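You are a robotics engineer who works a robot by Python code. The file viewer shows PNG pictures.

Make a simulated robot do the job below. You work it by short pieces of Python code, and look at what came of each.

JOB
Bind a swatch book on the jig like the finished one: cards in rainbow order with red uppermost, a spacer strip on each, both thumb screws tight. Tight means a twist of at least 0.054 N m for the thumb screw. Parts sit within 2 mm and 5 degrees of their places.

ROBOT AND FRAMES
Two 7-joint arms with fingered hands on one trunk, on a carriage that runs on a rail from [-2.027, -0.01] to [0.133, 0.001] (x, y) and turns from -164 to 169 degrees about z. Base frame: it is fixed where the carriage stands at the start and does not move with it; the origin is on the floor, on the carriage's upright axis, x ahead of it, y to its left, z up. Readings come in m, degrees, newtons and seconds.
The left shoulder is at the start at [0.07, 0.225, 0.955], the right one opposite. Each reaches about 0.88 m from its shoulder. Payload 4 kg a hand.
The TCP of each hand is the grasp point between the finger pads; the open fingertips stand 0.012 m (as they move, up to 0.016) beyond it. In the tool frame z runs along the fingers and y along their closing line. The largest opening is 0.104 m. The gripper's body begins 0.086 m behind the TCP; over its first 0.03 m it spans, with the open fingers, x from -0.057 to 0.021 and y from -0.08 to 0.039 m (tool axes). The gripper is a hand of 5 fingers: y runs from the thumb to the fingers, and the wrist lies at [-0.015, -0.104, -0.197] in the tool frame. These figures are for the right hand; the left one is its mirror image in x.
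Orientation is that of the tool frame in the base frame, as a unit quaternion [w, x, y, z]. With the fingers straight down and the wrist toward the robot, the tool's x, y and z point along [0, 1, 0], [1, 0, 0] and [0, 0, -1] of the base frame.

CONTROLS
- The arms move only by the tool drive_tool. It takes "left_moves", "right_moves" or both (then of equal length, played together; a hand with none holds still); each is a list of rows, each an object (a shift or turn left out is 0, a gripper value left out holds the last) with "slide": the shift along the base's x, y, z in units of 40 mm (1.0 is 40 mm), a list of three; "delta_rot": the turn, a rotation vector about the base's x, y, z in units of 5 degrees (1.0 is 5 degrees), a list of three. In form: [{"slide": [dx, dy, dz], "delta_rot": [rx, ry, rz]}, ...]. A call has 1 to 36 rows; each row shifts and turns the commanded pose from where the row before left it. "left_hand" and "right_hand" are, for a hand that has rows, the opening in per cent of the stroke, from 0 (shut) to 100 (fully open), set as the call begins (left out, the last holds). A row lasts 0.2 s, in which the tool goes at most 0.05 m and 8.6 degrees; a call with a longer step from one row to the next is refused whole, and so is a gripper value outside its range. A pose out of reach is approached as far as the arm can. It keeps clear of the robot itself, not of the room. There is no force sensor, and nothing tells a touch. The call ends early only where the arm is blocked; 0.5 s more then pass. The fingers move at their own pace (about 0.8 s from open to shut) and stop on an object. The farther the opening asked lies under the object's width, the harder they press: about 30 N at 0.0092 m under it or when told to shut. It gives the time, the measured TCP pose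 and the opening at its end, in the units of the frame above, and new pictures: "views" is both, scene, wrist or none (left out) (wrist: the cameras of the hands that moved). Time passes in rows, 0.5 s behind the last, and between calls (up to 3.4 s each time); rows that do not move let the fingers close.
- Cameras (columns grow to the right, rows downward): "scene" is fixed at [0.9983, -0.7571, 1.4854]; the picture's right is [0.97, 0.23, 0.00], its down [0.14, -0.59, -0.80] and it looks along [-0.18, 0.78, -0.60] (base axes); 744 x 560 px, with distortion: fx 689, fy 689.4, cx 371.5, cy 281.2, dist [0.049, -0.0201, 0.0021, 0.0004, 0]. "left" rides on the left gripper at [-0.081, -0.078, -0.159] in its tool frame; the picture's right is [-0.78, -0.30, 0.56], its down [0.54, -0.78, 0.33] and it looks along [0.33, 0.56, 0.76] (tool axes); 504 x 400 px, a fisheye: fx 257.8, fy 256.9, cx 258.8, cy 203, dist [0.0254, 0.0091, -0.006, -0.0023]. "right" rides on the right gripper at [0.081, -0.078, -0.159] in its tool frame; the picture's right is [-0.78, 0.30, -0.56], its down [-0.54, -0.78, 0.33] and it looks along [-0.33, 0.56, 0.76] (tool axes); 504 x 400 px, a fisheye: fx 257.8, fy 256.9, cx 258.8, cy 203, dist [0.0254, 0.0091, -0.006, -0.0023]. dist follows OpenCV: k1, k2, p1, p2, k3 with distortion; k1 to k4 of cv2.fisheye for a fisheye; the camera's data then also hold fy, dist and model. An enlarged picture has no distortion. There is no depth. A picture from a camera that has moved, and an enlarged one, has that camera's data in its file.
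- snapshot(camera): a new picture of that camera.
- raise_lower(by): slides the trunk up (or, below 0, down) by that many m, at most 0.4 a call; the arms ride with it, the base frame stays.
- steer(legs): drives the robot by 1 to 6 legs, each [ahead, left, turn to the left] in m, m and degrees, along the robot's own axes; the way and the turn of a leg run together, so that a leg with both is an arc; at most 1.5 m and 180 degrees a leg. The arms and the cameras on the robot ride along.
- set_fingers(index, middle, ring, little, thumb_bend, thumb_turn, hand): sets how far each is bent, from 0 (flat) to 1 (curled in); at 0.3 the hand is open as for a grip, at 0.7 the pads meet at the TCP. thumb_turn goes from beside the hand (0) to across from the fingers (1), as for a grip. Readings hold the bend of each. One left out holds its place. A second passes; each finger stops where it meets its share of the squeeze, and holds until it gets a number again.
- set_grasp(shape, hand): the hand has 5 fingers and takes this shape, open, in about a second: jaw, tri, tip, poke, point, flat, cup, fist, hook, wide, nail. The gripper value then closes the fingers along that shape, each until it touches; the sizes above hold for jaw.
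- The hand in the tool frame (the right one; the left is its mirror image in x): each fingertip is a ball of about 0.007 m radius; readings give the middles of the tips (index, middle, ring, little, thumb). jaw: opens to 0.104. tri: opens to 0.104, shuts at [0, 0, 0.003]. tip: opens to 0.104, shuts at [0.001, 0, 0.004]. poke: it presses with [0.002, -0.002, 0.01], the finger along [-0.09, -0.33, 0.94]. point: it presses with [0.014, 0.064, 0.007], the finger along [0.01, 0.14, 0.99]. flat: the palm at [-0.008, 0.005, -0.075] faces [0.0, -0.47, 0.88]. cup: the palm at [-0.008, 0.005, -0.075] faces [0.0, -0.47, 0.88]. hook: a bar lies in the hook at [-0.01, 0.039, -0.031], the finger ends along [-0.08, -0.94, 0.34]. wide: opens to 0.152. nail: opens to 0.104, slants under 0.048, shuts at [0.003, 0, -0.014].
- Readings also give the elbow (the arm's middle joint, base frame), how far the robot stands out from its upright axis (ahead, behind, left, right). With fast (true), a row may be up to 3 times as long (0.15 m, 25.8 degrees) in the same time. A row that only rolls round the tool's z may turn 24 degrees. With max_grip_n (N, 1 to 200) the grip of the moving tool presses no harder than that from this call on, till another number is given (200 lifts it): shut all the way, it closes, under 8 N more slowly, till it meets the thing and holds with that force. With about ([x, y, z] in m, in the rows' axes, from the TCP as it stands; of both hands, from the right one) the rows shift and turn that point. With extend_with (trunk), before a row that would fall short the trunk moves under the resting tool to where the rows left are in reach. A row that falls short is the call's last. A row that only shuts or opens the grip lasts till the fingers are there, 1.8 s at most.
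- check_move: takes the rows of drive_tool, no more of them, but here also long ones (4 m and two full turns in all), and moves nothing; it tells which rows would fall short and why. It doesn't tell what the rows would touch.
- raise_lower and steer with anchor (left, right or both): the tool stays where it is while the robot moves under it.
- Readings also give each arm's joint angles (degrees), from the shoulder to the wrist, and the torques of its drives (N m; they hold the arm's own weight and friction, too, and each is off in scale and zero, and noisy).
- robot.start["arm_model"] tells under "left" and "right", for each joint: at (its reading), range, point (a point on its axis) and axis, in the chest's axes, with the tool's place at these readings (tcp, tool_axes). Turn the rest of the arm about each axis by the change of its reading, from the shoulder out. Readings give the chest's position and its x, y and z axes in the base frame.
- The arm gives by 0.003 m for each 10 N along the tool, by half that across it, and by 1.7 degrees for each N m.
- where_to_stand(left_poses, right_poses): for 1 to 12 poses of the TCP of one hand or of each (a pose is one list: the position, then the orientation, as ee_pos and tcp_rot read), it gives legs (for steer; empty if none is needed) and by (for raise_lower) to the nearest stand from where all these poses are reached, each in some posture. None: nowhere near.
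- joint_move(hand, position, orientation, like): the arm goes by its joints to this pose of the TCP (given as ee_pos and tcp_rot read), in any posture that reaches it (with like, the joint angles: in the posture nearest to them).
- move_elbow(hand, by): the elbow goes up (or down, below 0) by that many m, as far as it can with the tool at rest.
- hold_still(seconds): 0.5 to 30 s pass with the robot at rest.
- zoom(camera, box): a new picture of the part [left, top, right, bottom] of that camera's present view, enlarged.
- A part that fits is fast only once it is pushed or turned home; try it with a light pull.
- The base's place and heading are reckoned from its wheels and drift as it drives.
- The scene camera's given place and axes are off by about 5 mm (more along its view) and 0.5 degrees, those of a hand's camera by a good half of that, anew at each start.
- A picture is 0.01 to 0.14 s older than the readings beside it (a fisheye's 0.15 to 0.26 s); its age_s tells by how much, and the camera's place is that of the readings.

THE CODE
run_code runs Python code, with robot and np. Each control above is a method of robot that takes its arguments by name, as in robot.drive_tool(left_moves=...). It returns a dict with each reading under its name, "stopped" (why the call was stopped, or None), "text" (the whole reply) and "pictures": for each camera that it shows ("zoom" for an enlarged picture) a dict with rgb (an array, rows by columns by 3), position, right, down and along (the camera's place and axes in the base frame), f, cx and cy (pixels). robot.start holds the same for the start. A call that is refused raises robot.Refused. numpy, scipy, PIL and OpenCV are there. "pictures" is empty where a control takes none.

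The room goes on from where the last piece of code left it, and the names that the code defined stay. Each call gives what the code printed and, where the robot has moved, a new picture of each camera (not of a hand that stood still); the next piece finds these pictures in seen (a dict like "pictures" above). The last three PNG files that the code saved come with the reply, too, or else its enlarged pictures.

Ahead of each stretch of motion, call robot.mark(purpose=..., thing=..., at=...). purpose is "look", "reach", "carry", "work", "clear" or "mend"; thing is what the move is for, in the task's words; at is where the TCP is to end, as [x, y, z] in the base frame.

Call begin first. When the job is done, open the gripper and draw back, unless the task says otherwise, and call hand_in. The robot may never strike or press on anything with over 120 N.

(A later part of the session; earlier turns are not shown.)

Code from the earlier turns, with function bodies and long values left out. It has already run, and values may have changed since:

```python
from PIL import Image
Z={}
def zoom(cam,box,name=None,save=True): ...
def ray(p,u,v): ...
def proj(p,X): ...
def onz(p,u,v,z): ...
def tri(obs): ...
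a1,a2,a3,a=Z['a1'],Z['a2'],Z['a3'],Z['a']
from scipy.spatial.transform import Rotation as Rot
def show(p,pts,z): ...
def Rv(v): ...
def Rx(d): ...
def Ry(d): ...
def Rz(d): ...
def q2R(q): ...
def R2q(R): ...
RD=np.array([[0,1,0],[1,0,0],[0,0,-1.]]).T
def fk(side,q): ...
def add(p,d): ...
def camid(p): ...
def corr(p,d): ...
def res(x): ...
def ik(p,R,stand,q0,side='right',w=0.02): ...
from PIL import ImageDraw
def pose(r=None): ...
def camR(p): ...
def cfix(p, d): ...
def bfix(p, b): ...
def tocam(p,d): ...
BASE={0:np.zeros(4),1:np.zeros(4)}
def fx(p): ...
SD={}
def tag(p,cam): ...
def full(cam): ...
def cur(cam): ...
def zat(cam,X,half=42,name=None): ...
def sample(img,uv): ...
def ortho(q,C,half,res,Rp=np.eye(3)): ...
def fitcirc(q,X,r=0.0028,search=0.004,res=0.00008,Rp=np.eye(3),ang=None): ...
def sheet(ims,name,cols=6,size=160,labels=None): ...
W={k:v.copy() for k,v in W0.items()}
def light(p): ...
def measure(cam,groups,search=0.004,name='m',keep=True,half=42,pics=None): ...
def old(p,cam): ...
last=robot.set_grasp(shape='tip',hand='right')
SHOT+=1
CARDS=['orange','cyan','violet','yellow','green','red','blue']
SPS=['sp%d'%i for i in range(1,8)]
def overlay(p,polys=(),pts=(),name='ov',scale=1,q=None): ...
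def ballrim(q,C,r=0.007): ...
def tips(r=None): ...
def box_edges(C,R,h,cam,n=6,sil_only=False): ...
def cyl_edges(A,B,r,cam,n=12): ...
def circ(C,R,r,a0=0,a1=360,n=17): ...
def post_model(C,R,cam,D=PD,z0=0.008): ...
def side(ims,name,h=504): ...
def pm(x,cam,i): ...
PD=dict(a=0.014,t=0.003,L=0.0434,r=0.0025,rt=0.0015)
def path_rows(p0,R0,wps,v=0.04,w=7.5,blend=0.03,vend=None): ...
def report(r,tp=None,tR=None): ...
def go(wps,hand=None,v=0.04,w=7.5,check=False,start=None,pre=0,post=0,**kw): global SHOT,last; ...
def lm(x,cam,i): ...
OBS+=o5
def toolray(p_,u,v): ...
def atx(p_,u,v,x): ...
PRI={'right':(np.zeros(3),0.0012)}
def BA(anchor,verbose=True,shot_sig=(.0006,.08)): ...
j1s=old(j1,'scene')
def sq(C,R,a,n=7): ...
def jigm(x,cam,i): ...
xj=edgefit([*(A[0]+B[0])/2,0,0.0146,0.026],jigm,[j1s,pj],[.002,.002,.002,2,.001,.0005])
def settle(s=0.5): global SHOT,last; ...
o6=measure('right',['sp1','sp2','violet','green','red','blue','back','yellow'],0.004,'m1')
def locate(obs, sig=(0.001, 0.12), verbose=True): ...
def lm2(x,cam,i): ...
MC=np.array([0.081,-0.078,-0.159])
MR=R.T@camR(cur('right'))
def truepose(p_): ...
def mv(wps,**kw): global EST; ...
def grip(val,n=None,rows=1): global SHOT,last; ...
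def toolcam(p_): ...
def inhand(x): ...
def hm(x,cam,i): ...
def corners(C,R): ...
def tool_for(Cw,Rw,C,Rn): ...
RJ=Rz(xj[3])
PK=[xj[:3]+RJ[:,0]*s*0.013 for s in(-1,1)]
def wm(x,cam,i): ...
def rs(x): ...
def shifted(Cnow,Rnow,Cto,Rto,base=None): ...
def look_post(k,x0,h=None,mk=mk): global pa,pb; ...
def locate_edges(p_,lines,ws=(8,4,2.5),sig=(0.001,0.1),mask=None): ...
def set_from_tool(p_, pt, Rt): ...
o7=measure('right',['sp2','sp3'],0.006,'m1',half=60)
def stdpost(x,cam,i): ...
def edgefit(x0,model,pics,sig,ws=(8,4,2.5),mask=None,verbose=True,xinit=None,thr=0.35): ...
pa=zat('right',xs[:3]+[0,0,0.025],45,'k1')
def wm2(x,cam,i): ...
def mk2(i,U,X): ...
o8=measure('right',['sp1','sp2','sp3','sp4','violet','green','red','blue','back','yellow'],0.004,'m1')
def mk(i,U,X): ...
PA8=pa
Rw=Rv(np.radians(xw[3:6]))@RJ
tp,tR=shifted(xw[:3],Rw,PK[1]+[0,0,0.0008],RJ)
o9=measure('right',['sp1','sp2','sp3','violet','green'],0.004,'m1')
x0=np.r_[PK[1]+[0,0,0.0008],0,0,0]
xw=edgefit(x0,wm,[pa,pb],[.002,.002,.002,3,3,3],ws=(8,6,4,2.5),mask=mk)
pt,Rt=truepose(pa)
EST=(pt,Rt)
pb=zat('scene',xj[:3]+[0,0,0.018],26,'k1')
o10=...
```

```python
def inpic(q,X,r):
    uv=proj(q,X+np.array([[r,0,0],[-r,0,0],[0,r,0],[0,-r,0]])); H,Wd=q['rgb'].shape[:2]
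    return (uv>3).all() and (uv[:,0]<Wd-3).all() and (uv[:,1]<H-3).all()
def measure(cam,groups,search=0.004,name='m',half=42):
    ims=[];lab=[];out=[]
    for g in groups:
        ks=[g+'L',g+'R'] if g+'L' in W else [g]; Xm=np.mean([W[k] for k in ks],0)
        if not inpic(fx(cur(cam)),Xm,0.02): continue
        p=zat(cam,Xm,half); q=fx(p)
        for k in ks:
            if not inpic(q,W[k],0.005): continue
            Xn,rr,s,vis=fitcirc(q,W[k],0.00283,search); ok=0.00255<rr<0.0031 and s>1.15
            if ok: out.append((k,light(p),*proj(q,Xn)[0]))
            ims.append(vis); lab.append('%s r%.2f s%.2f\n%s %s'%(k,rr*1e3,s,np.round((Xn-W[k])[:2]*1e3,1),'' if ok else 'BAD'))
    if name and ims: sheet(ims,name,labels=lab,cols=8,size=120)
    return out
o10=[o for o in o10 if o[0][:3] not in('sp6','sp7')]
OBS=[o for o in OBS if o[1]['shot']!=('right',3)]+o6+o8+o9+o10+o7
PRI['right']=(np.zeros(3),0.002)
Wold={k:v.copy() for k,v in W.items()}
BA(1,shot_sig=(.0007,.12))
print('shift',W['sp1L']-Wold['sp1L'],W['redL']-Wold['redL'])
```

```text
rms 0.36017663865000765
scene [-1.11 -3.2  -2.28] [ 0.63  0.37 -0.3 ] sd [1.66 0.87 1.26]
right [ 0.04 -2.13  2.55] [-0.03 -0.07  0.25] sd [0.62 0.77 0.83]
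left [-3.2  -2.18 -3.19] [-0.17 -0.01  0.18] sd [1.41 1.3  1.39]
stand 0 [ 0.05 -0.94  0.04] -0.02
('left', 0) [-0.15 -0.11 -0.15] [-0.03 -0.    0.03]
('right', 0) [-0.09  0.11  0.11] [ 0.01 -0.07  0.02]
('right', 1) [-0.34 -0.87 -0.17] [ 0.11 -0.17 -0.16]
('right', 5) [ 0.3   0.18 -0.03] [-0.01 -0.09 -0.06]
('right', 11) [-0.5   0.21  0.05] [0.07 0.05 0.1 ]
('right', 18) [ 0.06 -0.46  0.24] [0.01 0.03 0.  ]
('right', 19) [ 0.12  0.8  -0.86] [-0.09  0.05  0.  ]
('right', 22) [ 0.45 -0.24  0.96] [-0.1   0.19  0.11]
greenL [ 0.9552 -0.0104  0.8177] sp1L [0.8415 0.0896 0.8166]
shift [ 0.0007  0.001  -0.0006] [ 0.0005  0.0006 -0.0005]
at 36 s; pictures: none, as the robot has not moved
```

```python
oldc=cfix(dict(position=MC,right=MR[:,0],down=MR[:,1],along=MR[:,2]),np.r_[0.0006,-0.00076,0.00181,np.radians([.2,-.29,-.02])]); newc=toolcam({})
print('pinch centre now',newc['position']+camR(newc)@camR(oldc).T@(np.array([0.0005,0.0005,0.0035])-oldc['position']))
pj2=zat('right',xj[:3]+[0,0,0.01],55); 
xj=edgefit(xj+[.0007,.001,-.0006,0,0,0],jigm,[j1s,PA8,pj2],[.002,.002,.002,2,.0001,.0001],ws=(6,3,2)); print('jig',xj)
RJ=Rz(xj[3]); PK=[xj[:3]+RJ[:,0]*s*0.013 for s in(-1,1)]
XP=[]
def upost(x,cam,i): return post_model(x[:3],Rv(np.radians(x[3:6]))@RJ,cam,z0=0.006)[-3:]
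for k in(0,1):
    x=edgefit(np.r_[PK[k]-[0,0,.003],0,0,0],upost,[Z['k1'],pj2],[.0003,.0003,.0005,.3,.3,.01],ws=(6,3,2)); XP.append(x)
    print('post',k,(x[:3]-PK[k])*1e3,x[3:],'tip',x[:3]+Rv(np.radians(x[3:6]))[:,2]*PD['L'])
side([overlay(p_,upost(XP[0],fx(p_)['position'],0)+upost(XP[1],fx(p_)['position'],0)+jigm(xj,0,0),name=None) for p_ in (pj2,Z['k1'])],'k2',h=564)
def frame(g):
    d=W[g+'R']-W[g+'L']; return (W[g+'L']+W[g+'R'])/2,Rz(np.degrees(np.arctan2(d[1],d[0])))
def gridim(im,hx,hy,res,step=0.01,c=(0,0)):
    I=Image.fromarray(im); d=ImageDraw.Draw(I)
    for x in np.arange(-0.2,0.2,step):
        u=(x-c[0]+hx)/res; d.line([(u,0),(u,6)],fill=(255,0,0)); d.text((u+1,6),'%d'%round(x*1e3),fill=(255,0,0))
        v=(hy-(x-c[1]))/res; d.line([(0,v),(6,v)],fill=(255,0,0)); d.text((7,v-5),'%d'%round(x*1e3),fill=(255,0,0))
    return I
ims=[]
for g in('violet','orange','front','back'):
    Cg,Rg_=frame(g); c=Cg+Rg_@[0,-0.058,0]; p_=zat('right',c,95); ims.append(gridim(ortho(fx(p_),c,(0.04,0.08),0.0002,Rg_),0.04,0.08,0.0002,c=(0,-0.058)))
side(ims,'k3',h=801)
```

```text
pinch centre now [0.0006 0.0013 0.0037]
edges [(56, 56), (39, 56), (50, 56)] med 0.63
jig [0.8453 0.0312 0.8153 0.3557 0.0145 0.0259]
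edges [(33, 33), (32, 33)] med 0.5
post 0 [-0.1212 -0.0356 -2.9298] [-0.0276 -0.0671  0.    ] tip [0.8321 0.0311 0.8557]
edges [(32, 33), (32, 33)] med 0.35
post 1 [ 0.1473 -0.0416 -2.9853] [ 0.0294 -0.0117 -0.    ] tip [0.8585 0.0312 0.8557]
at 36 s; pictures: k2.png, k3.png
```

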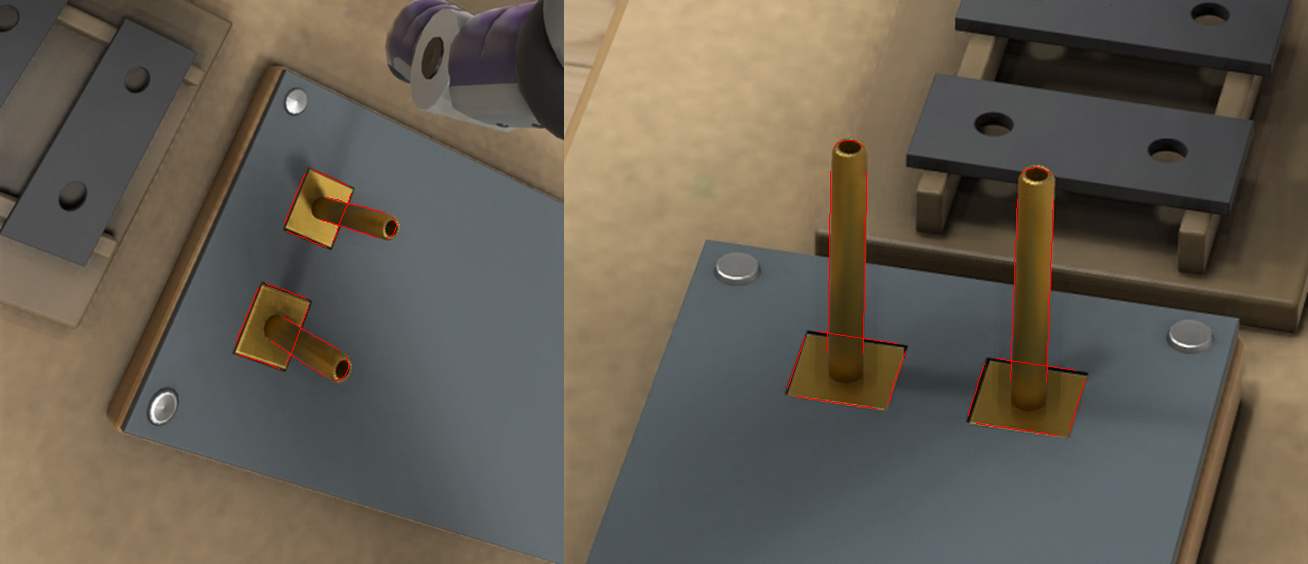

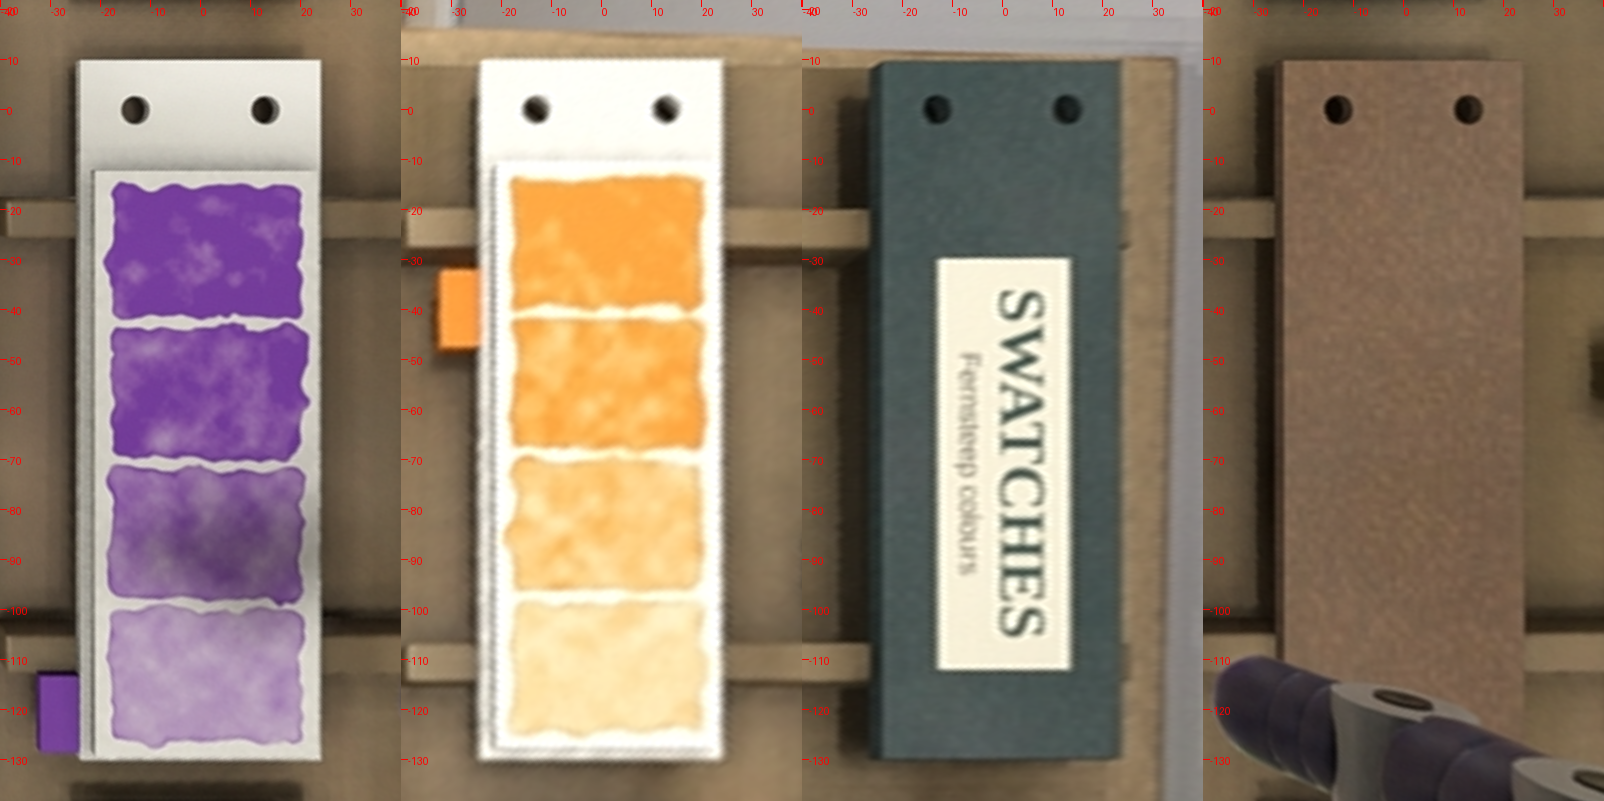

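```python
ims=[]
for g,yy in(('red',-0.130),('back',-0.130),('sp1',-0.010)):
    Cg,Rg_=frame(g); c=Cg+Rg_@[0.012,yy,-0.002]; p_=zat('scene',c,20)
    Rp=Rg_@Rx(90); ims.append(gridim(ortho(fx(p_),c,(0.014,0.008),0.00004,Rp),0.014,0.008,0.00004,step=0.001,c=(0,-0.002)))
side(ims[:2],'k1',h=401); ims[2].save('k2.png')
q0=np.array(last['right_joint angles'])
tests={'jigsp':([0.845,0.031,0.87],RD),'jigcard':([0.845,-0.032,0.825],RD),'jigcard a15':([0.83,-0.032,0.86],Rx(15)@Ry(-3)@RD),'sp7':([0.855,0.292,0.82],RD),'green':([0.969,-0.065,0.82],RD),'cyan':([1.039,0.235,0.82],RD),
'front':([1.102,0.24,0.82],Rx(15)@Ry(-3)@RD),'blue':([1.112,-0.07,0.82],Ry(-3)@RD),'yellow':([1.108,0.072,0.82],Ry(-3)@RD)}
for stand in [(0.128,70,0.954),(0.128,70,1.02),(0.128,64,1.02)]:
    print(stand); sh=np.array([stand[0],0,stand[2]])+Rz(stand[1])@[0.07,-0.225,0]
    for k,(p,R) in tests.items():
        q,er,el=ik(p,R,stand,q0); print('  ',k,np.round(q),round(er,1),el.round(2),round(np.linalg.norm(p+R@[-0.015,-0.104,-0.197]-sh),3))
```

```text
(0.128, 70, 0.954)
   jigsp [  98.  117.  -74.  114. -118.   96. -121.] 0.0 [ 0.61 -0.25  0.94] 0.395
   jigcard [  94.  130.  -79.  116. -116.   82. -125.] 0.0 [ 0.55 -0.29  0.94] 0.385
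   jigcard a15 [ 105.  136.  -76.  118. -111.   81. -127.] 0.0 [ 0.52 -0.31  0.9 ] 0.373
   sp7 [ 107.   77.  -99.   92. -123.   92.  -98.] 0.0 [ 0.7  -0.04  0.98] 0.487
   green [  89.  119.  -79.   86. -113.   71. -141.] 0.0 [ 0.6  -0.25  0.96] 0.51
   cyan [ 103.   71.  -98.   48. -117.   71. -130.] 0.0 [0.7  0.   0.98] 0.62
   front [  97.   65.  -91.   25. -104.   54. -142.] 0.0 [0.7  0.04 0.97] 0.654
   blue [  85.   93.  -68.   35. -112.   61. -167.] 0.0 [ 0.68 -0.13  0.96] 0.641
   yellow [ 103.   82.  -92.   38. -116.   62. -151.] 0.0 [ 0.7  -0.06  0.97] 0.637
(0.128, 70, 1.02)
   jigsp [  91.  121.  -82.  117. -120.   82. -115.] 0.0 [ 0.59 -0.26  1.02] 0.382
   jigcard [  72.  132.  -84.  117. -117.   59. -112.] 0.0 [ 0.54 -0.29  1.09] 0.379
   jigcard a15 [  95.  141.  -87.  120. -114.   62. -120.] 0.0 [ 0.49 -0.32  1.  ] 0.363
   sp7 [  96.   78.  -98.   93. -126.   86.  -93.] 0.0 [ 0.7  -0.04  1.03] 0.483
   green [  78.  120.  -87.   87. -110.   55. -133.] 0.0 [ 0.6  -0.26  1.05] 0.506
   cyan [  93.   72.  -95.   49. -117.   65. -125.] 0.0 [ 0.7  -0.    1.02] 0.617
   front [  88.   66.  -91.   26.  -99.   47. -139.] 0.0 [0.7  0.03 1.01] 0.652
   blue [  77.   95.  -83.   37.  -95.   49. -163.] 0.0 [ 0.68 -0.13  1.02] 0.639
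   yellow [  86.   83.  -87.   40. -111.   54. -146.] 0.0 [ 0.7  -0.07  1.02] 0.634
(0.128, 64, 1.02)
   jigsp [  96.  111.  -86.  116. -122.   86. -113.] 0.0 [ 0.61 -0.27  1.01] 0.386
   jigcard [  82.  122.  -86.  117. -121.   69. -113.] 0.0 [ 0.56 -0.31  1.04] 0.38
   jigcard a15 [  89.  131.  -86.  121. -115.   60. -114.] 0.0 [ 0.51 -0.34  1.02] 0.361
   sp7 [  98.   68. -101.   89. -124.   84.  -92.] 0.0 [ 0.7  -0.04  1.04] 0.5
   green [  68.  112.  -79.   87. -110.   54. -129.] 0.0 [ 0.61 -0.27  1.06] 0.506
   cyan [  93.   61.  -97.   43. -115.   64. -126.] 0.0 [0.7  0.   1.03] 0.628
   front [  88.   49.  -93.    7.  -90.   46. -150.] 0.2 [0.68 0.07 1.01] 0.662
   blue [  81.   86.  -82.   37. -102.   51. -161.] 0.0 [ 0.68 -0.15  1.02] 0.639
   yellow [  91.   73.  -95.   37. -108.   53. -145.] 0.0 [ 0.7  -0.07  1.02] 0.64
at 36 s; pictures: k1.png, k2.png
```

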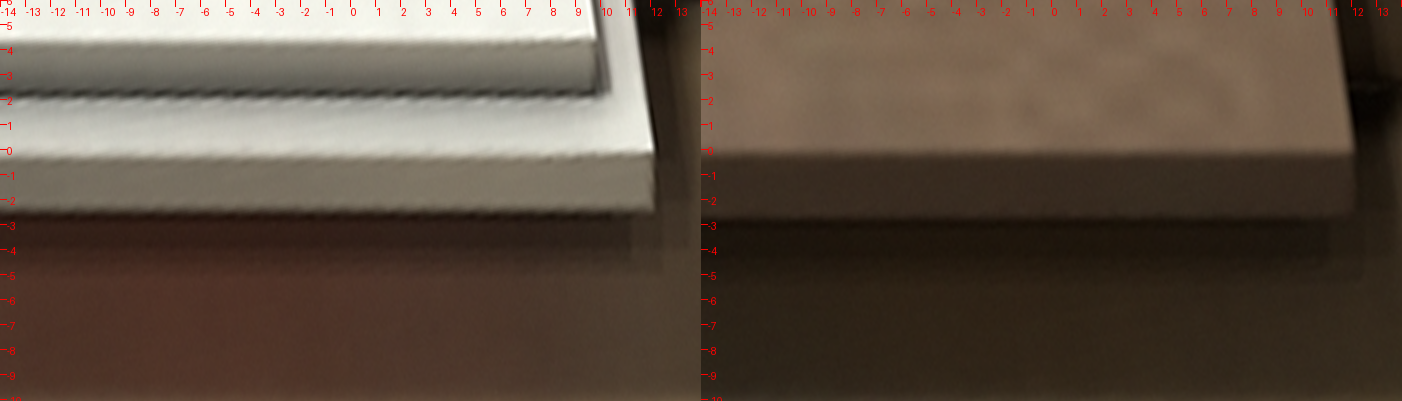

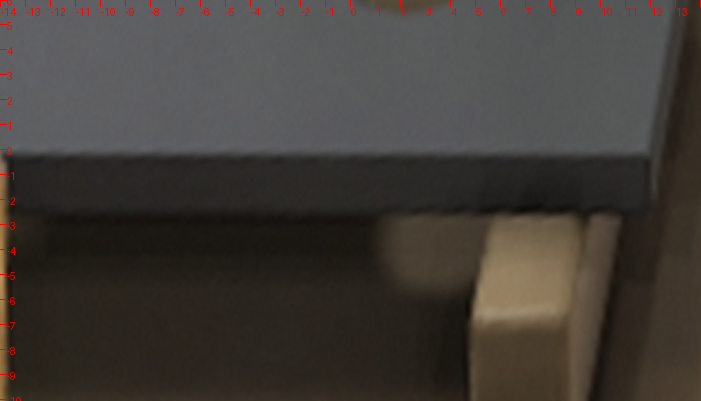

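```python
robot.mark(purpose='reach',thing='back cover',at=[1.043,0.085,0.822])
last=robot.steer(legs=[[0,0,41.4]],anchor='right'); SHOT+=1; STAND=2; BASE[2]=np.zeros(4)
print(last['text'])
```

```text
clock: 41.9
left_ee_pos: [0.0072, 0.4993, 1.0597]
left_tcp_rot: [0.001, 0.168, 0.986, 0.001]
left_width: 0.1035
left_shape: jaw
left_bend: [0.3, 0.3, 0.3, 0.3, 0.3, 0.97]
left_fingertips: [[-0.0061, 0.0572, 0.0035], [0.0111, 0.059, 0.0036], [0.0281, 0.0597, -0.0003], [0.0427, 0.0578, -0.019], [-0.0002, -0.0597, 0.0019]]
left_joint angles: [2.1, 128.8, 34.7, 112.0, 117.2, -73.1, 40.7]
left_joint torques: [5.45, 5.67, 4.19, -4.28, -0.25, 0.48, 0.01]
left_elbow: [-0.3, 0.2371, 1.1773]
right_ee_pos: [0.9252, 0.0684, 0.8979]
right_tcp_rot: [0.001, 0.691, 0.723, 0.002]
right_width: 0.0603
right_shape: tip
right_bend: [0.46, 0.93, 0.95, 0.96, 0.48, 1.0]
right_fingertips: [[-0.0005, 0.037, 0.0038], [-0.0092, -0.0031, -0.0474], [-0.025, -0.0072, -0.056], [-0.0359, -0.0074, -0.0617], [0.0001, -0.0373, 0.0027]]
right_joint angles: [127.8, 103.7, -92.5, 93.2, -128.1, 99.7, -136.8]
right_joint torques: [2.08, -17.96, 5.74, 2.44, -0.49, 0.01, 0.17]
right_elbow: [0.664, -0.1658, 0.9175]
trunk travel left (down, up): [-0.449, 0.491]
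robot x, y, heading: [0.1272, 0.0006, 70.6]
stands out: [0.506, 0.922, 2.278, 0.782]
chest position: [0.1289, 0.0006, 0.9553]
chest axes: [[0.3334, 0.9428, 0.0001], [-0.9428, 0.3334, 0.0001], [0.0001, -0.0002, 1.0]]
at 42 s; pictures: scene, right, left
```

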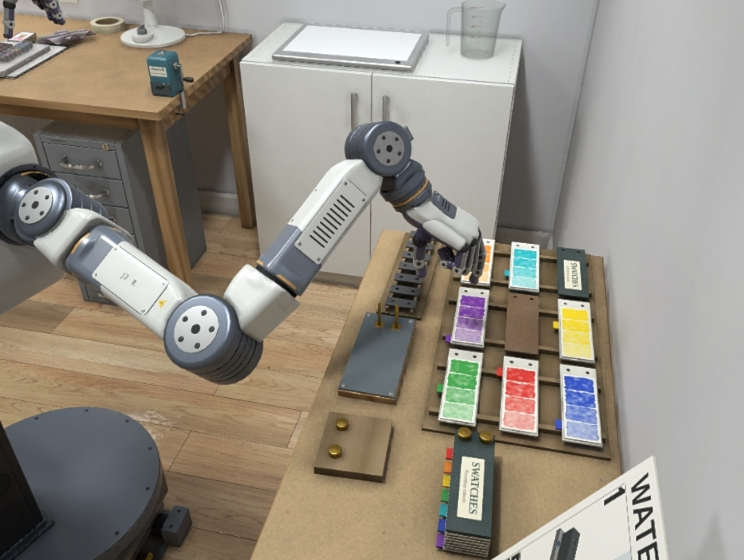

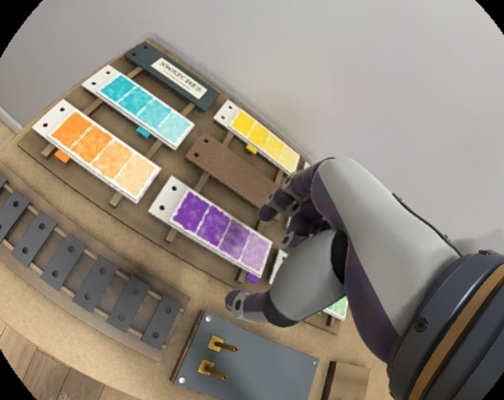

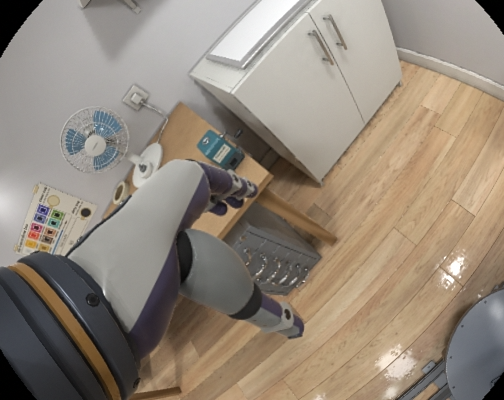

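```python
o11=measure('right',['sp1','sp2','sp3','sp4','sp5','violet','orange','cyan','front','back','yellow'],0.008,'m1'); locate(o11,sig=(0.005,0.5))
pt,Rt=truepose(o11[0][1]); p,R=pose(); print(pt-p,np.degrees(Rot.from_matrix(Rt@R.T).as_rotvec()))
```

```text
shot corr world mm [ 0.53  1.12 -0.2 ] deg [ 0.15 -0.02  0.07] rms 0.52
[-0.0004  0.0009  0.0015] [0.0271 0.255  0.1203]
at 42 s; pictures: m1.png
```

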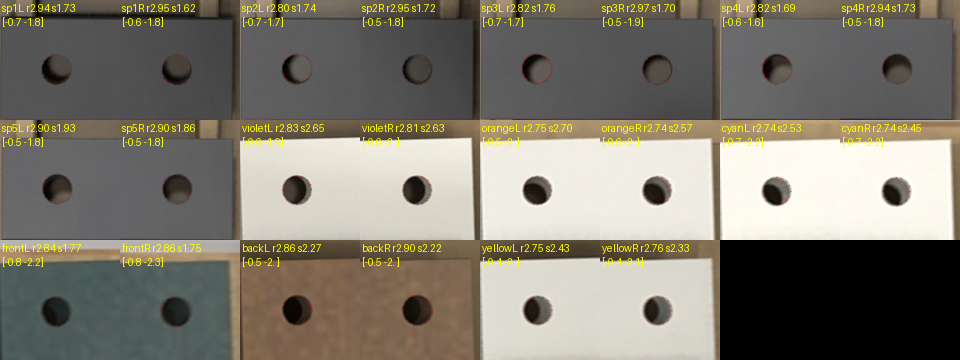

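```python
BASE[2]=np.array([0.0003,0.0012,0,0.]); locate(o11,verbose=False); EST=truepose(o11[0][1])
TH={g:0.0025 for g in CARDS+SPS}; TH.update(front=0.003,back=0.003)
PINW=np.array([0.0004,0.0008,0.0035])
def grasp_pose(g,yo,tilt=1.3,alpha=0,dz=0.0,off=0):
    Cg,Rg_=frame(g); R=Rg_@Rx(alpha)@Ry(-tilt)@RD; c=Cg+Rg_@np.array([0,yo,-TH[g]/2+dz])
    return c-R@(PINW+[0,off,0]),R
def relocate(groups,name='m1',search=0.004):
    global EST
    o=measure('right',groups,search,name); locate(o); pt,Rt=truepose(o[0][1])
    print('n',len(o),'true-est mm',((pt-EST[0])*1e3).round(1),np.degrees(Rot.from_matrix(Rt@EST[1].T).as_rotvec()).round(2),'true-read',((pt-pose()[0])*1e3).round(1)); EST=(pt,Rt); return o
def card_outline(Cg,Rg_,long=True):
    y1=-0.13 if long else -0.01
    return [Cg+np.array([[-.024,.01,0],[.024,.01,0],[.024,y1,0],[-.024,y1,0],[-.024,.01,0]])@Rg_.T]+[circ(Cg+Rg_@[s*0.013,0,0],Rg_,0.00287) for s in(-1,1)]
def finger_view(g,name='k1',half=75):
    p_=zat('right',EST[0]+EST[1]@PINW,half); T=EST[0]+(np.array(last['right_fingertips'])+[0,0.001,0])@EST[1].T
    return overlay(p_,card_outline(*frame(g),long=not g.startswith('sp'))+[ballrim(fx(p_),T[i],r_) for i,r_ in((0,.007),(4,.008))],name=name,scale=1.3)
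g='back'; tg,Rg=grasp_pose(g,-0.060)
robot.mark(purpose='reach',thing='back cover',at=tg.round(4).tolist())
mv([(tg+[-0.01,0,0.045],Rg),(tg+[0,0,0.016],Rg,0.015)],hand=53,post=2)
relocate(['back','violet','yellow','cyan','orange','front']); finger_view(g)
```

```text
t43.7 pos [1.0442 0.0858 0.8367] err mm [1.6 1.  0.6] deg [ 0.15 -0.32  0.2 ] w 0.0545 stopped None 
 q [117.5, 93.1, -100.1, 63.8, -122.8, 74.3, -141.2] chest z 0.9552 tips [-0.0001, 0.0337, 0.0035] [0.0003, -0.0349, 0.0027]
shot corr world mm [ 0.63 -2.04 -0.4 ] deg [-0.06  0.1  -0.06] rms 0.57
n 8 true-est mm [ 1.1 -1.1  0.3] [0.13 0.17 0.11] true-read [-0.5 -2.1 -0.3]
at 44 s; pictures: scene, right, m1.png, k1.png
```

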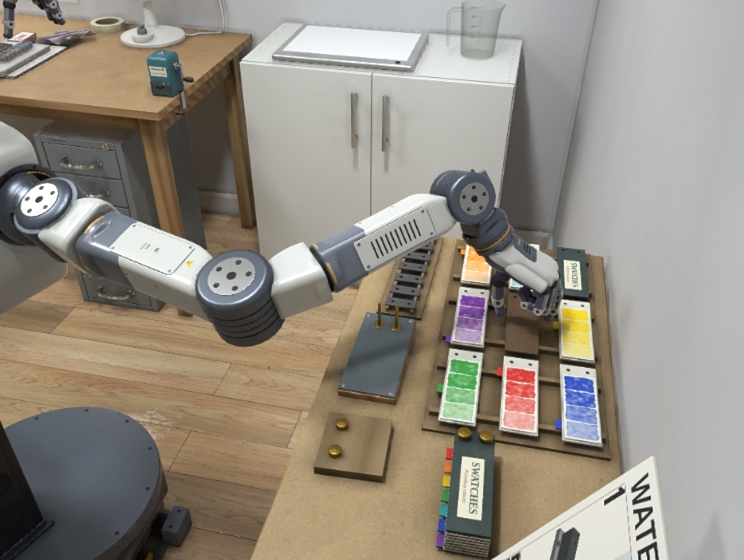

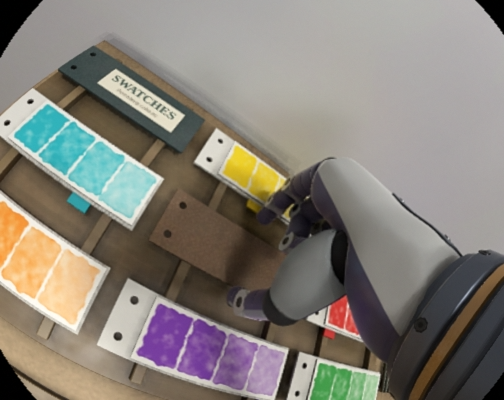

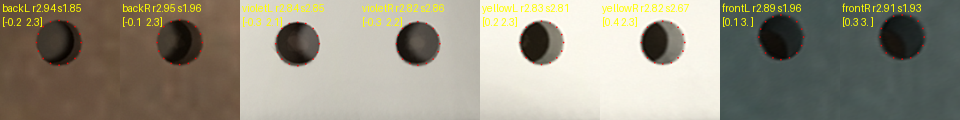

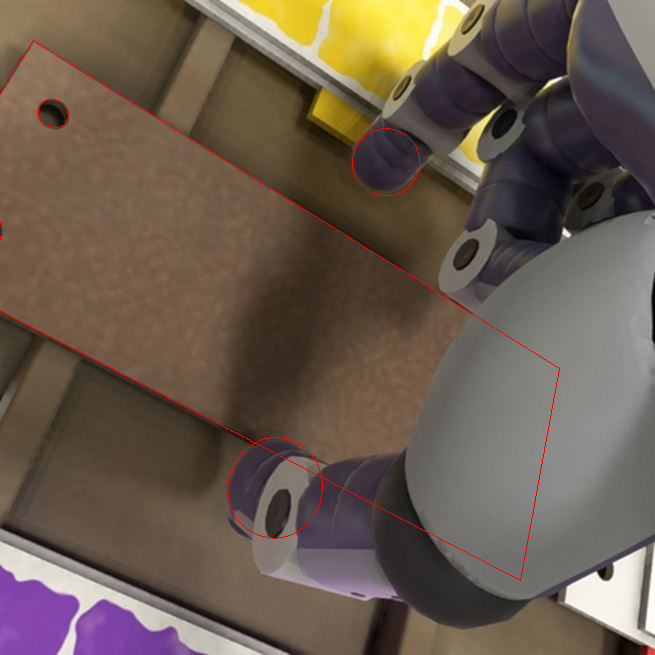

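```python
PINW=np.array([0.0004,0.0004,0.0035]); tg,Rg=grasp_pose(g,-0.060,dz=-0.0003)
mv([(tg+[0,0,0.011],Rg,0.006),(tg,Rg,0.006)],post=1)
grip(0,7.5)
finger_view(g,'k1')
```

```text
t44.8 pos [1.043  0.0852 0.8188] err mm [-0.   0.4 -1. ] deg [-0.26 -0.24  0.03] w 0.0545 stopped None 
 q [115.6, 93.9, -101.4, 65.1, -122.4, 72.2, -139.4] chest z 0.9552 tips [-0.0001, 0.0337, 0.0035] [0.0003, -0.0349, 0.0027]
t46.2 pos [1.0427 0.0852 0.819 ] err mm [-0.3  0.4 -0.8] deg [-0.26 -0.24  0.03] w 0.0411 stopped None 
 q [115.6, 93.9, -101.4, 65.1, -122.4, 72.2, -139.4] chest z 0.9552 tips [-0.0007, 0.0293, 0.0033] [0.0002, -0.0304, 0.0031]
at 46 s; pictures: scene, right, k1.png
```

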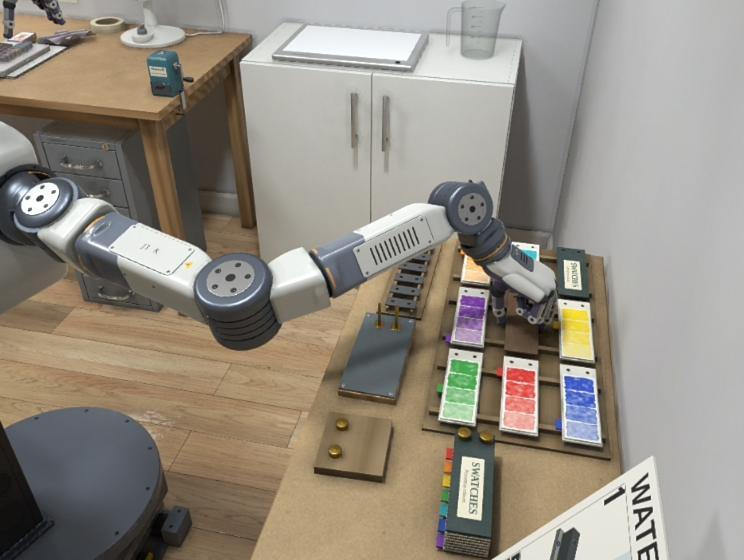

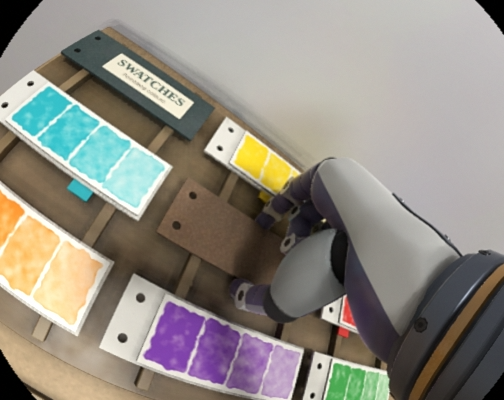

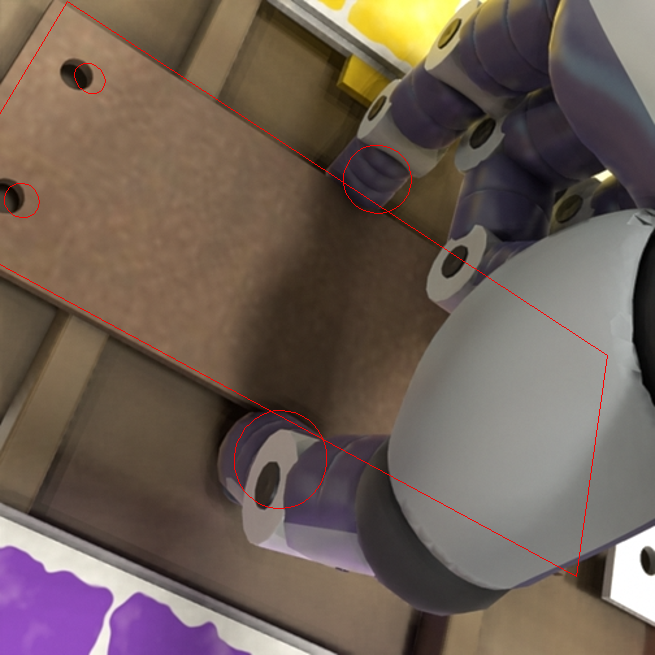

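```python
def card_model(C,R,cam,kind,th):
    # C: middle between the holes on the top face
    out=[circ(C+R@[s*0.013,0,0],R,0.00287,0,345,24) for s in(-1,1)]
    def seg(a,b,n): return C+np.linspace(a,b,n)@R.T
    lc=R.T@(cam-C)
    if kind=='sp':
        out+=[seg([-.020,.01,0],[.022,.01,0],12),seg([-.016,-.01,0],[.022,-.01,0],10)]
    else:
        out+=[seg([-.022,.01,0],[.022,.01,0],12),seg([.024,.008,0],[.024,-.042,0],14),seg([-.024,.008,-th],[-.024,-.045,-th],14)]
        if kind=='card': out+=[seg([-.02,-.012,.0025],[.02,-.012,.0025],2)][:0]
    return out
def fit_held(g,C0,R0,ws=(6,4,2.5),sig=(0.001,0.001,0.0008,1.5,0.7,1.5),name='k1',pics=None):
    # C0,R0 in the tool frame
    kind='sp' if g.startswith('sp') else ('cover' if g in('front','back') else 'card')
    pt,Rt=EST; set_from_tool(cur('right'),pt,Rt) if cur('right')['shot'] not in SD else None
    pt,Rt=truepose(cur('right'))
    p1=zat('right',pt+Rt@C0,45 if kind!='sp' else 45); ps_=[p1]
    if kind!='sp': ps_.append(zat('right',pt+Rt@(C0+R0@[0,-0.028,0]),62))
    qs=[toolcam(p_) for p_ in ps_]
    hs=[fitcirc(qs[0],C0+R0@[s*0.013,0,0],0.00287,0.004,Rp=R0) for s in(-1,1)]
    d=R0.T@(hs[1][0]-hs[0][0]); xi=np.r_[R0.T@((hs[0][0]+hs[1][0])/2-C0),0,0,np.degrees(np.arctan2(d[1],d[0]))]
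    def P_(x): return C0+R0@x[:3],R0@Rv(np.radians(x[3:]))
    def m(x,cam,i):
        L=card_model(*P_(x),cam,kind,TH[g]); return L if i==0 else L[2:]
    x=edgefit(np.r_[xi[:2],0,0,0,xi[5]],m,qs,sig,ws=ws,xinit=xi)
    print('held: pitch seen',round(np.linalg.norm(d)*1e3,2),'r',[round(h[1]*1e3,2) for h in hs],'shift mm',(x[:3]*1e3).round(2),'deg',x[3:].round(2))
    if name: side([overlay(p_,m(x,q_['position'],i),q=q_,name=None) for i,(p_,q_) in enumerate(zip(ps_,qs))],name,h=600)
    return P_(x)
Cg,Rg_=frame(g); HELD=(Rg.T@(Cg-tg),Rg.T@Rg_)
robot.mark(purpose='carry',thing='back cover',at=[0.845,-0.029,0.827])
mv([(EST[0]+[0,0,0.012],None,0.008),(EST[0]+[-0.02,-0.01,0.05],None,0.02)],post=2)
HELD=fit_held(g,*HELD)
pb=zat('scene',EST[0]+[0,-0.04,0],45,'k2')
```

```text
t47.7 pos [1.0223 0.0747 0.8677] err mm [-0.7 -0.1 -2.1] deg [-0.26 -0.24  0.03] w 0.0424 stopped None 
 q [118.4, 95.5, -93.8, 70.0, -126.2, 81.9, -141.9] chest z 0.9552 tips [0.0003, 0.0277, 0.0039] [0.0002, -0.0304, 0.0031]
edges [(78, 88), (39, 40)] med 0.27
held: pitch seen 26.23 r [np.float64(2.96), np.float64(3.0)] shift mm [ 1.17 -0.08 -0.2 ] deg [ 0.1  -0.6  -0.31]
at 48 s; pictures: scene, right, k1.png, k2.png
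```

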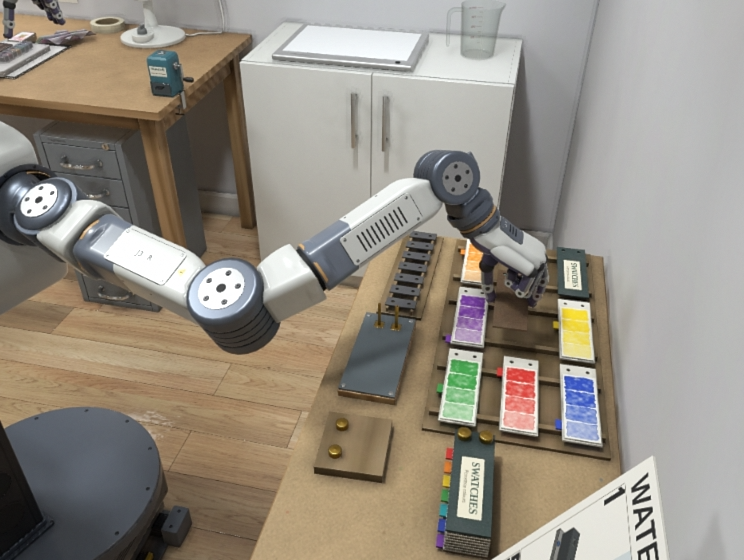

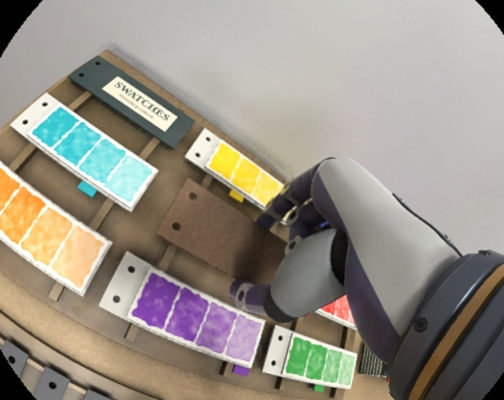

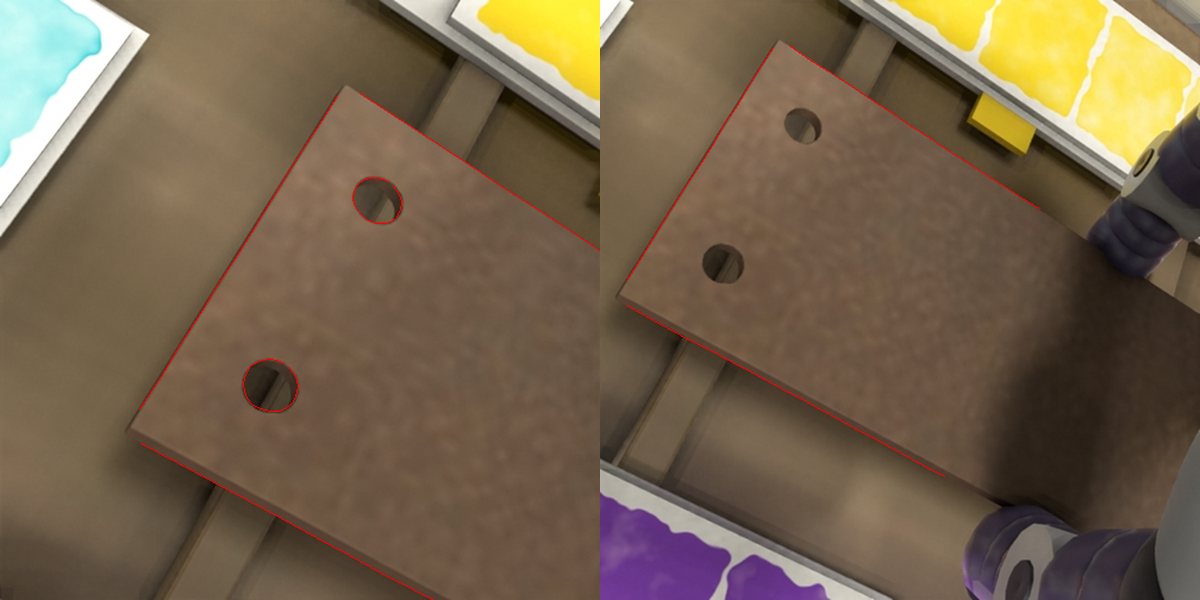

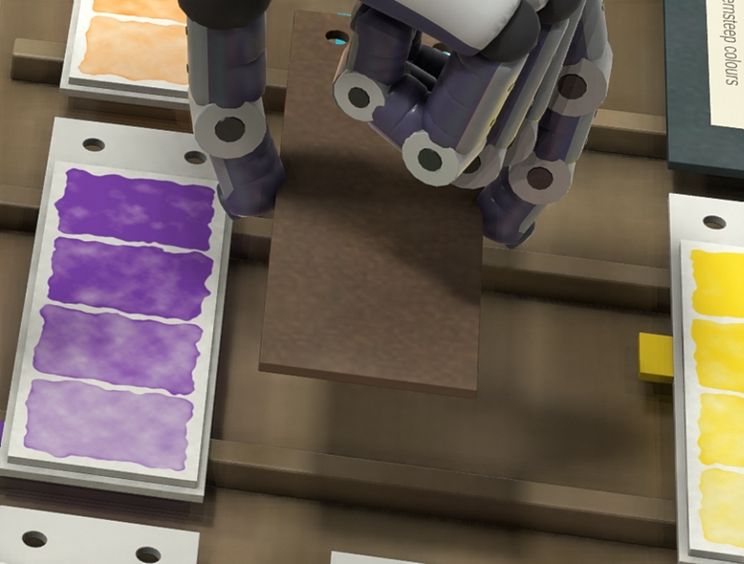

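```python
def plate(x,cam=None,i=0,n=14):
    R=Rz(x[4]); C=xj[:3]
    def seg(a,b,n): return C+np.c_[np.linspace(a,b,n),np.zeros(n)]@R.T
    xl_,xr_,yt,yb=x[:4]
    return [seg([xl_+.002,yt],[xr_-.002,yt],2*n),seg([xl_,yt-.002],[xl_,yt-.06],2*n),seg([xr_,yt-.002],[xr_,yt-.06],2*n),seg([xl_+.002,yb],[xr_-.002,yb],n),seg([xl_,yb+.002],[xl_,yb+.04],n),seg([xr_,yb+.002],[xr_,yb+.04],n)]
for uv in((119,145),(644,222)): print(RJ.T@(onz(fx(j1s),*uv,xj[2])-xj[:3]))
a1s=old(a1,'scene')
for uv in((217,22),(616,89)): print(RJ.T@(onz(fx(a1s),*uv,xj[2])-xj[:3]))
ps1=zat('scene',xj[:3]+[0,-0.01,0],36); ps2=zat('scene',xj[:3]+[0,-0.125,0],36)
XPL=edgefit([-0.038,0.038,0.022,-0.144,xj[3]],plate,[ps1,ps2,PA8,pj2],[.001,.001,.001,.001,.5],ws=(8,4,2.5)); print(XPL)
side([overlay(p_,plate(XPL),name=None) for p_ in (ps1,ps2,PA8)],'k1',h=504)
ims=[]
for k,sx,yy in(('rivFL',-1,0.017),('rivFR',1,0.017)):
    X0_=xj[:3]+RJ@[sx*0.033,yy,0.0006]
    for p_ in(PA8,pj2):
        if inpic(fx(p_),X0_,0.0035):
            Xn,rr,s,vis=fitcirc(fx(p_),X0_,0.003,0.002); print(k,RJ.T@(Xn-xj[:3]),rr,s); ims.append(vis)
sheet(ims,'m1')
```

```text
[-0.0388  0.024   0.    ]
[0.039  0.0241 0.    ]
[-0.0388 -0.1446  0.    ]
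[ 0.039  -0.1446  0.    ]
edges [(82, 126), (42, 126), (69, 126), (84, 126)] med 0.25
[-0.039   0.0389  0.0239 -0.1441  0.2748]
rivFL [-0.0331  0.0179  0.0006] 0.0028184245790864896 2.3547568118327686
rivFR [0.0331 0.0177 0.0006] 0.0029927928129757347 2.1201814517559696
rivFR [0.033  0.0179 0.0006] 0.002906545694906909 2.0648589135093824
at 48 s; pictures: k1.png, m1.png
```

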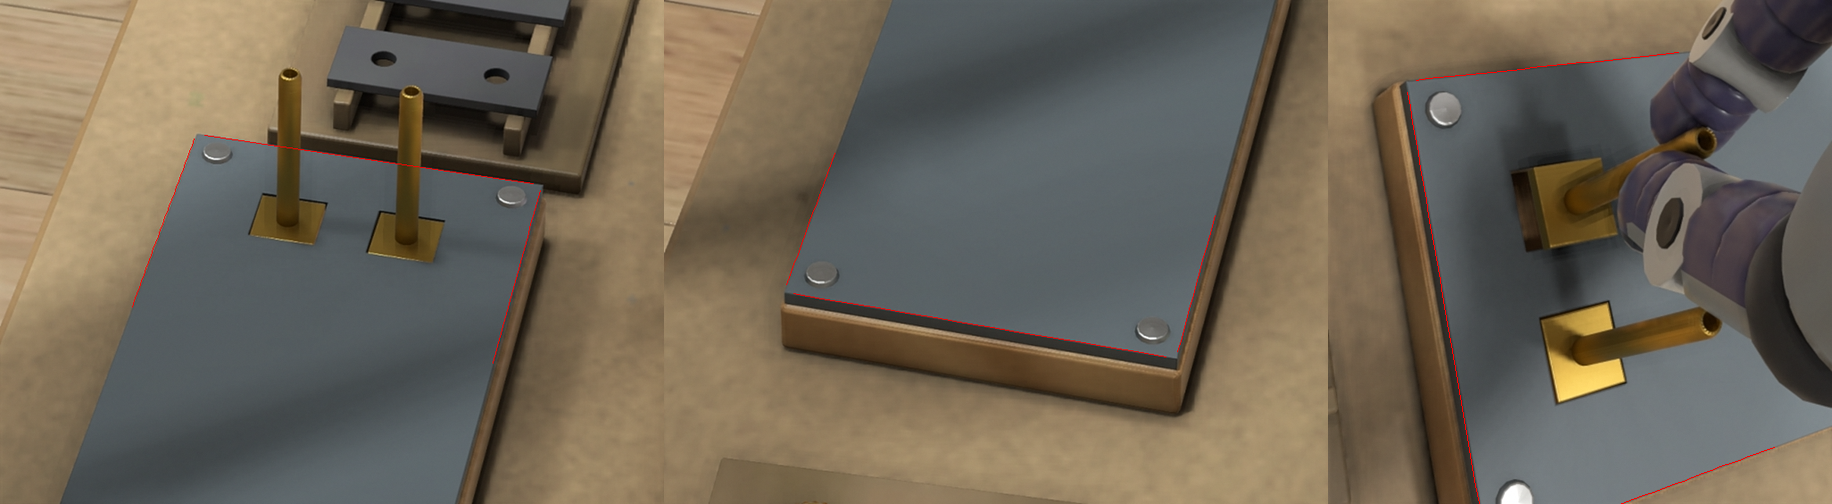

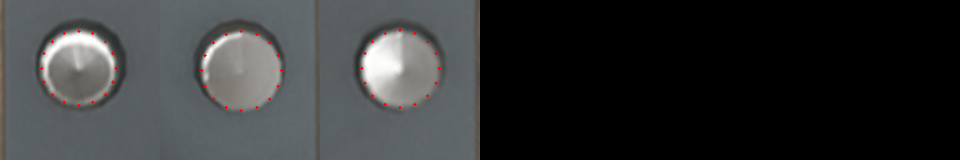

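```python
RJ=Rz(0.28); ZJ=xj[2]
W['rivFL']=xj[:3]+RJ@[-0.033,0.018,0.001]; W['rivFR']=xj[:3]+RJ@[0.033,0.018,0.001]
ZT=0.8557
TIP=[x[:3]+Rv(np.radians(x[3:6]))[:,2]*PD['L'] for x in XP]
def tipframe():
    d=TIP[1]-TIP[0]; return (TIP[0]+TIP[1])/2,Rz(np.degrees(np.arctan2(d[1],d[0])))
def over_posts(g,gap):
    Cm,Rm=tipframe(); Cm=np.r_[Cm[:2],ZT+gap+TH[g]]; return tool_for(Cm,Rm,*HELD)
LEFT_SP=list(SPS)
def locate_jig(extra=(),name=None):
    global EST
    P_=cur('right'); 
    if P_['shot'] not in SD: SD[P_['shot']]=np.zeros(6)
    o=measure('right',['rivFL','rivFR']+[s for s in LEFT_SP[:4]]+list(extra),0.004,name)
    locate(o,verbose=False,sig=(0.0015,0.12))
    p1=zat('right',xj[:3]+RJ@[-0.02,0.012,0],50); p2=zat('right',xj[:3]+RJ@[0.02,0.022,0],50)
    q=fx(p1); c0=q['position']; L=plate(XPL)[:2]
    L+=[circ(W[k],RJ,0.0029,0,345,12) for k in('rivFL','rivFR')]
    pics=[p1,p2]; lines=[L,L]
    for s in LEFT_SP[:3]:
        Cg,Rg_=frame(s)
        if inpic(fx(P_),Cg,0.02): pics.append(zat('right',Cg,42)); lines.append([circ(W[s+t],Rg_,0.00292,0,345,24) for t in 'LR'])
    def m(x,cam,i): Rr=Rv(np.radians(x[3:])); return [(l-c0)@Rr.T+c0+x[:3] for l in lines[i]]
    x=edgefit(np.zeros(6),m,pics,[0.0007]*3+[0.1]*3,ws=(4,2.5),verbose=True)
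    Rr=Rv(np.radians(x[3:])); Rc=camR(q); SD[P_['shot']]=SD[P_['shot']]+np.r_[Rc.T@(-Rr.T@x[:3]),Rc.T@(-np.radians(x[3:]))]
    pt,Rt=truepose(p1)
    print('n',len(o),'refine',(x[:3]*1e3).round(2),x[3:].round(2),'true-est mm',((pt-EST[0])*1e3).round(1),np.degrees(Rot.from_matrix(Rt@EST[1].T).as_rotvec()).round(2),'true-read',((pt-pose()[0])*1e3).round(1)); EST=(pt,Rt)
def status(g,name='k2'):
    C=EST[0]+EST[1]@HELD[0]; R=EST[1]@HELD[1]; out=[]
    for k,s in((0,-1),(1,1)):
        h=C+R@[s*0.013,0,-TH[g]]; out.append((h-TIP[k])*1e3)
    print('hole bottom - tip mm',out[0].round(2),out[1].round(2),'tilt',np.degrees(Rot.from_matrix(R@tipframe()[1].T).as_rotvec()).round(2))
    ims=[]
    for k,s in((0,-1),(1,1)):
        p_=zat('right',(C+R@[s*0.013,0,0]),20); ims.append(Image.fromarray(p_['rgb']))
        ims.append(overlay(p_,[circ(C+R@[s*0.013,0,0],R,0.00292)]+[circ(TIP[k],np.eye(3),r_) for r_ in(0.0015,0.002)],name=None))
    side(ims,name,h=360); return out
tp,tR=over_posts(g,0.005)
mv([(tp+[0.03,0.012,0.016],tR),(tp+[0,0,0.006],tR,0.02),(tp,tR,0.008)],post=2)
locate_jig(name='m1'); HELD=fit_held(g,*HELD); status(g)
```

```text
t49.8 pos [ 0.8424 -0.0289  0.8652] err mm [-1.9  0.3 -0.5] deg [-0.31 -0.35  0.09] w 0.0424 stopped None 
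 q [111.7, 125.7, -78.1, 115.0, -121.4, 98.3, -133.7] chest z 0.9549 tips [0.0003, 0.0277, 0.0039] [0.0002, -0.0304, 0.0031]
edges [(69, 80), (45, 80), (48, 48), (48, 48), (48, 48)] med 0.29
n 10 refine [-0.06 -0.05 -0.09] [ 0.02 -0.01 -0.01] true-est mm [-1.7 -0.5 -0.8] [-0.28 -0.14  0.14] true-read [ 0.1 -0.8 -0.3]
edges [(77, 88), (40, 40)] med 0.4
held: pitch seen 26.12 r [np.float64(2.94), np.float64(2.98)] shift mm [-0.07  0.02  0.13] deg [ 0.33 -0.32  0.26]
hole bottom - tip mm [-1.77 -0.57  3.85] [-2.08 -0.38  4.11] tilt [ 0.05 -0.46  0.4 ]
at 50 s; pictures: scene, right, m1.png, k1.png, k2.png
```

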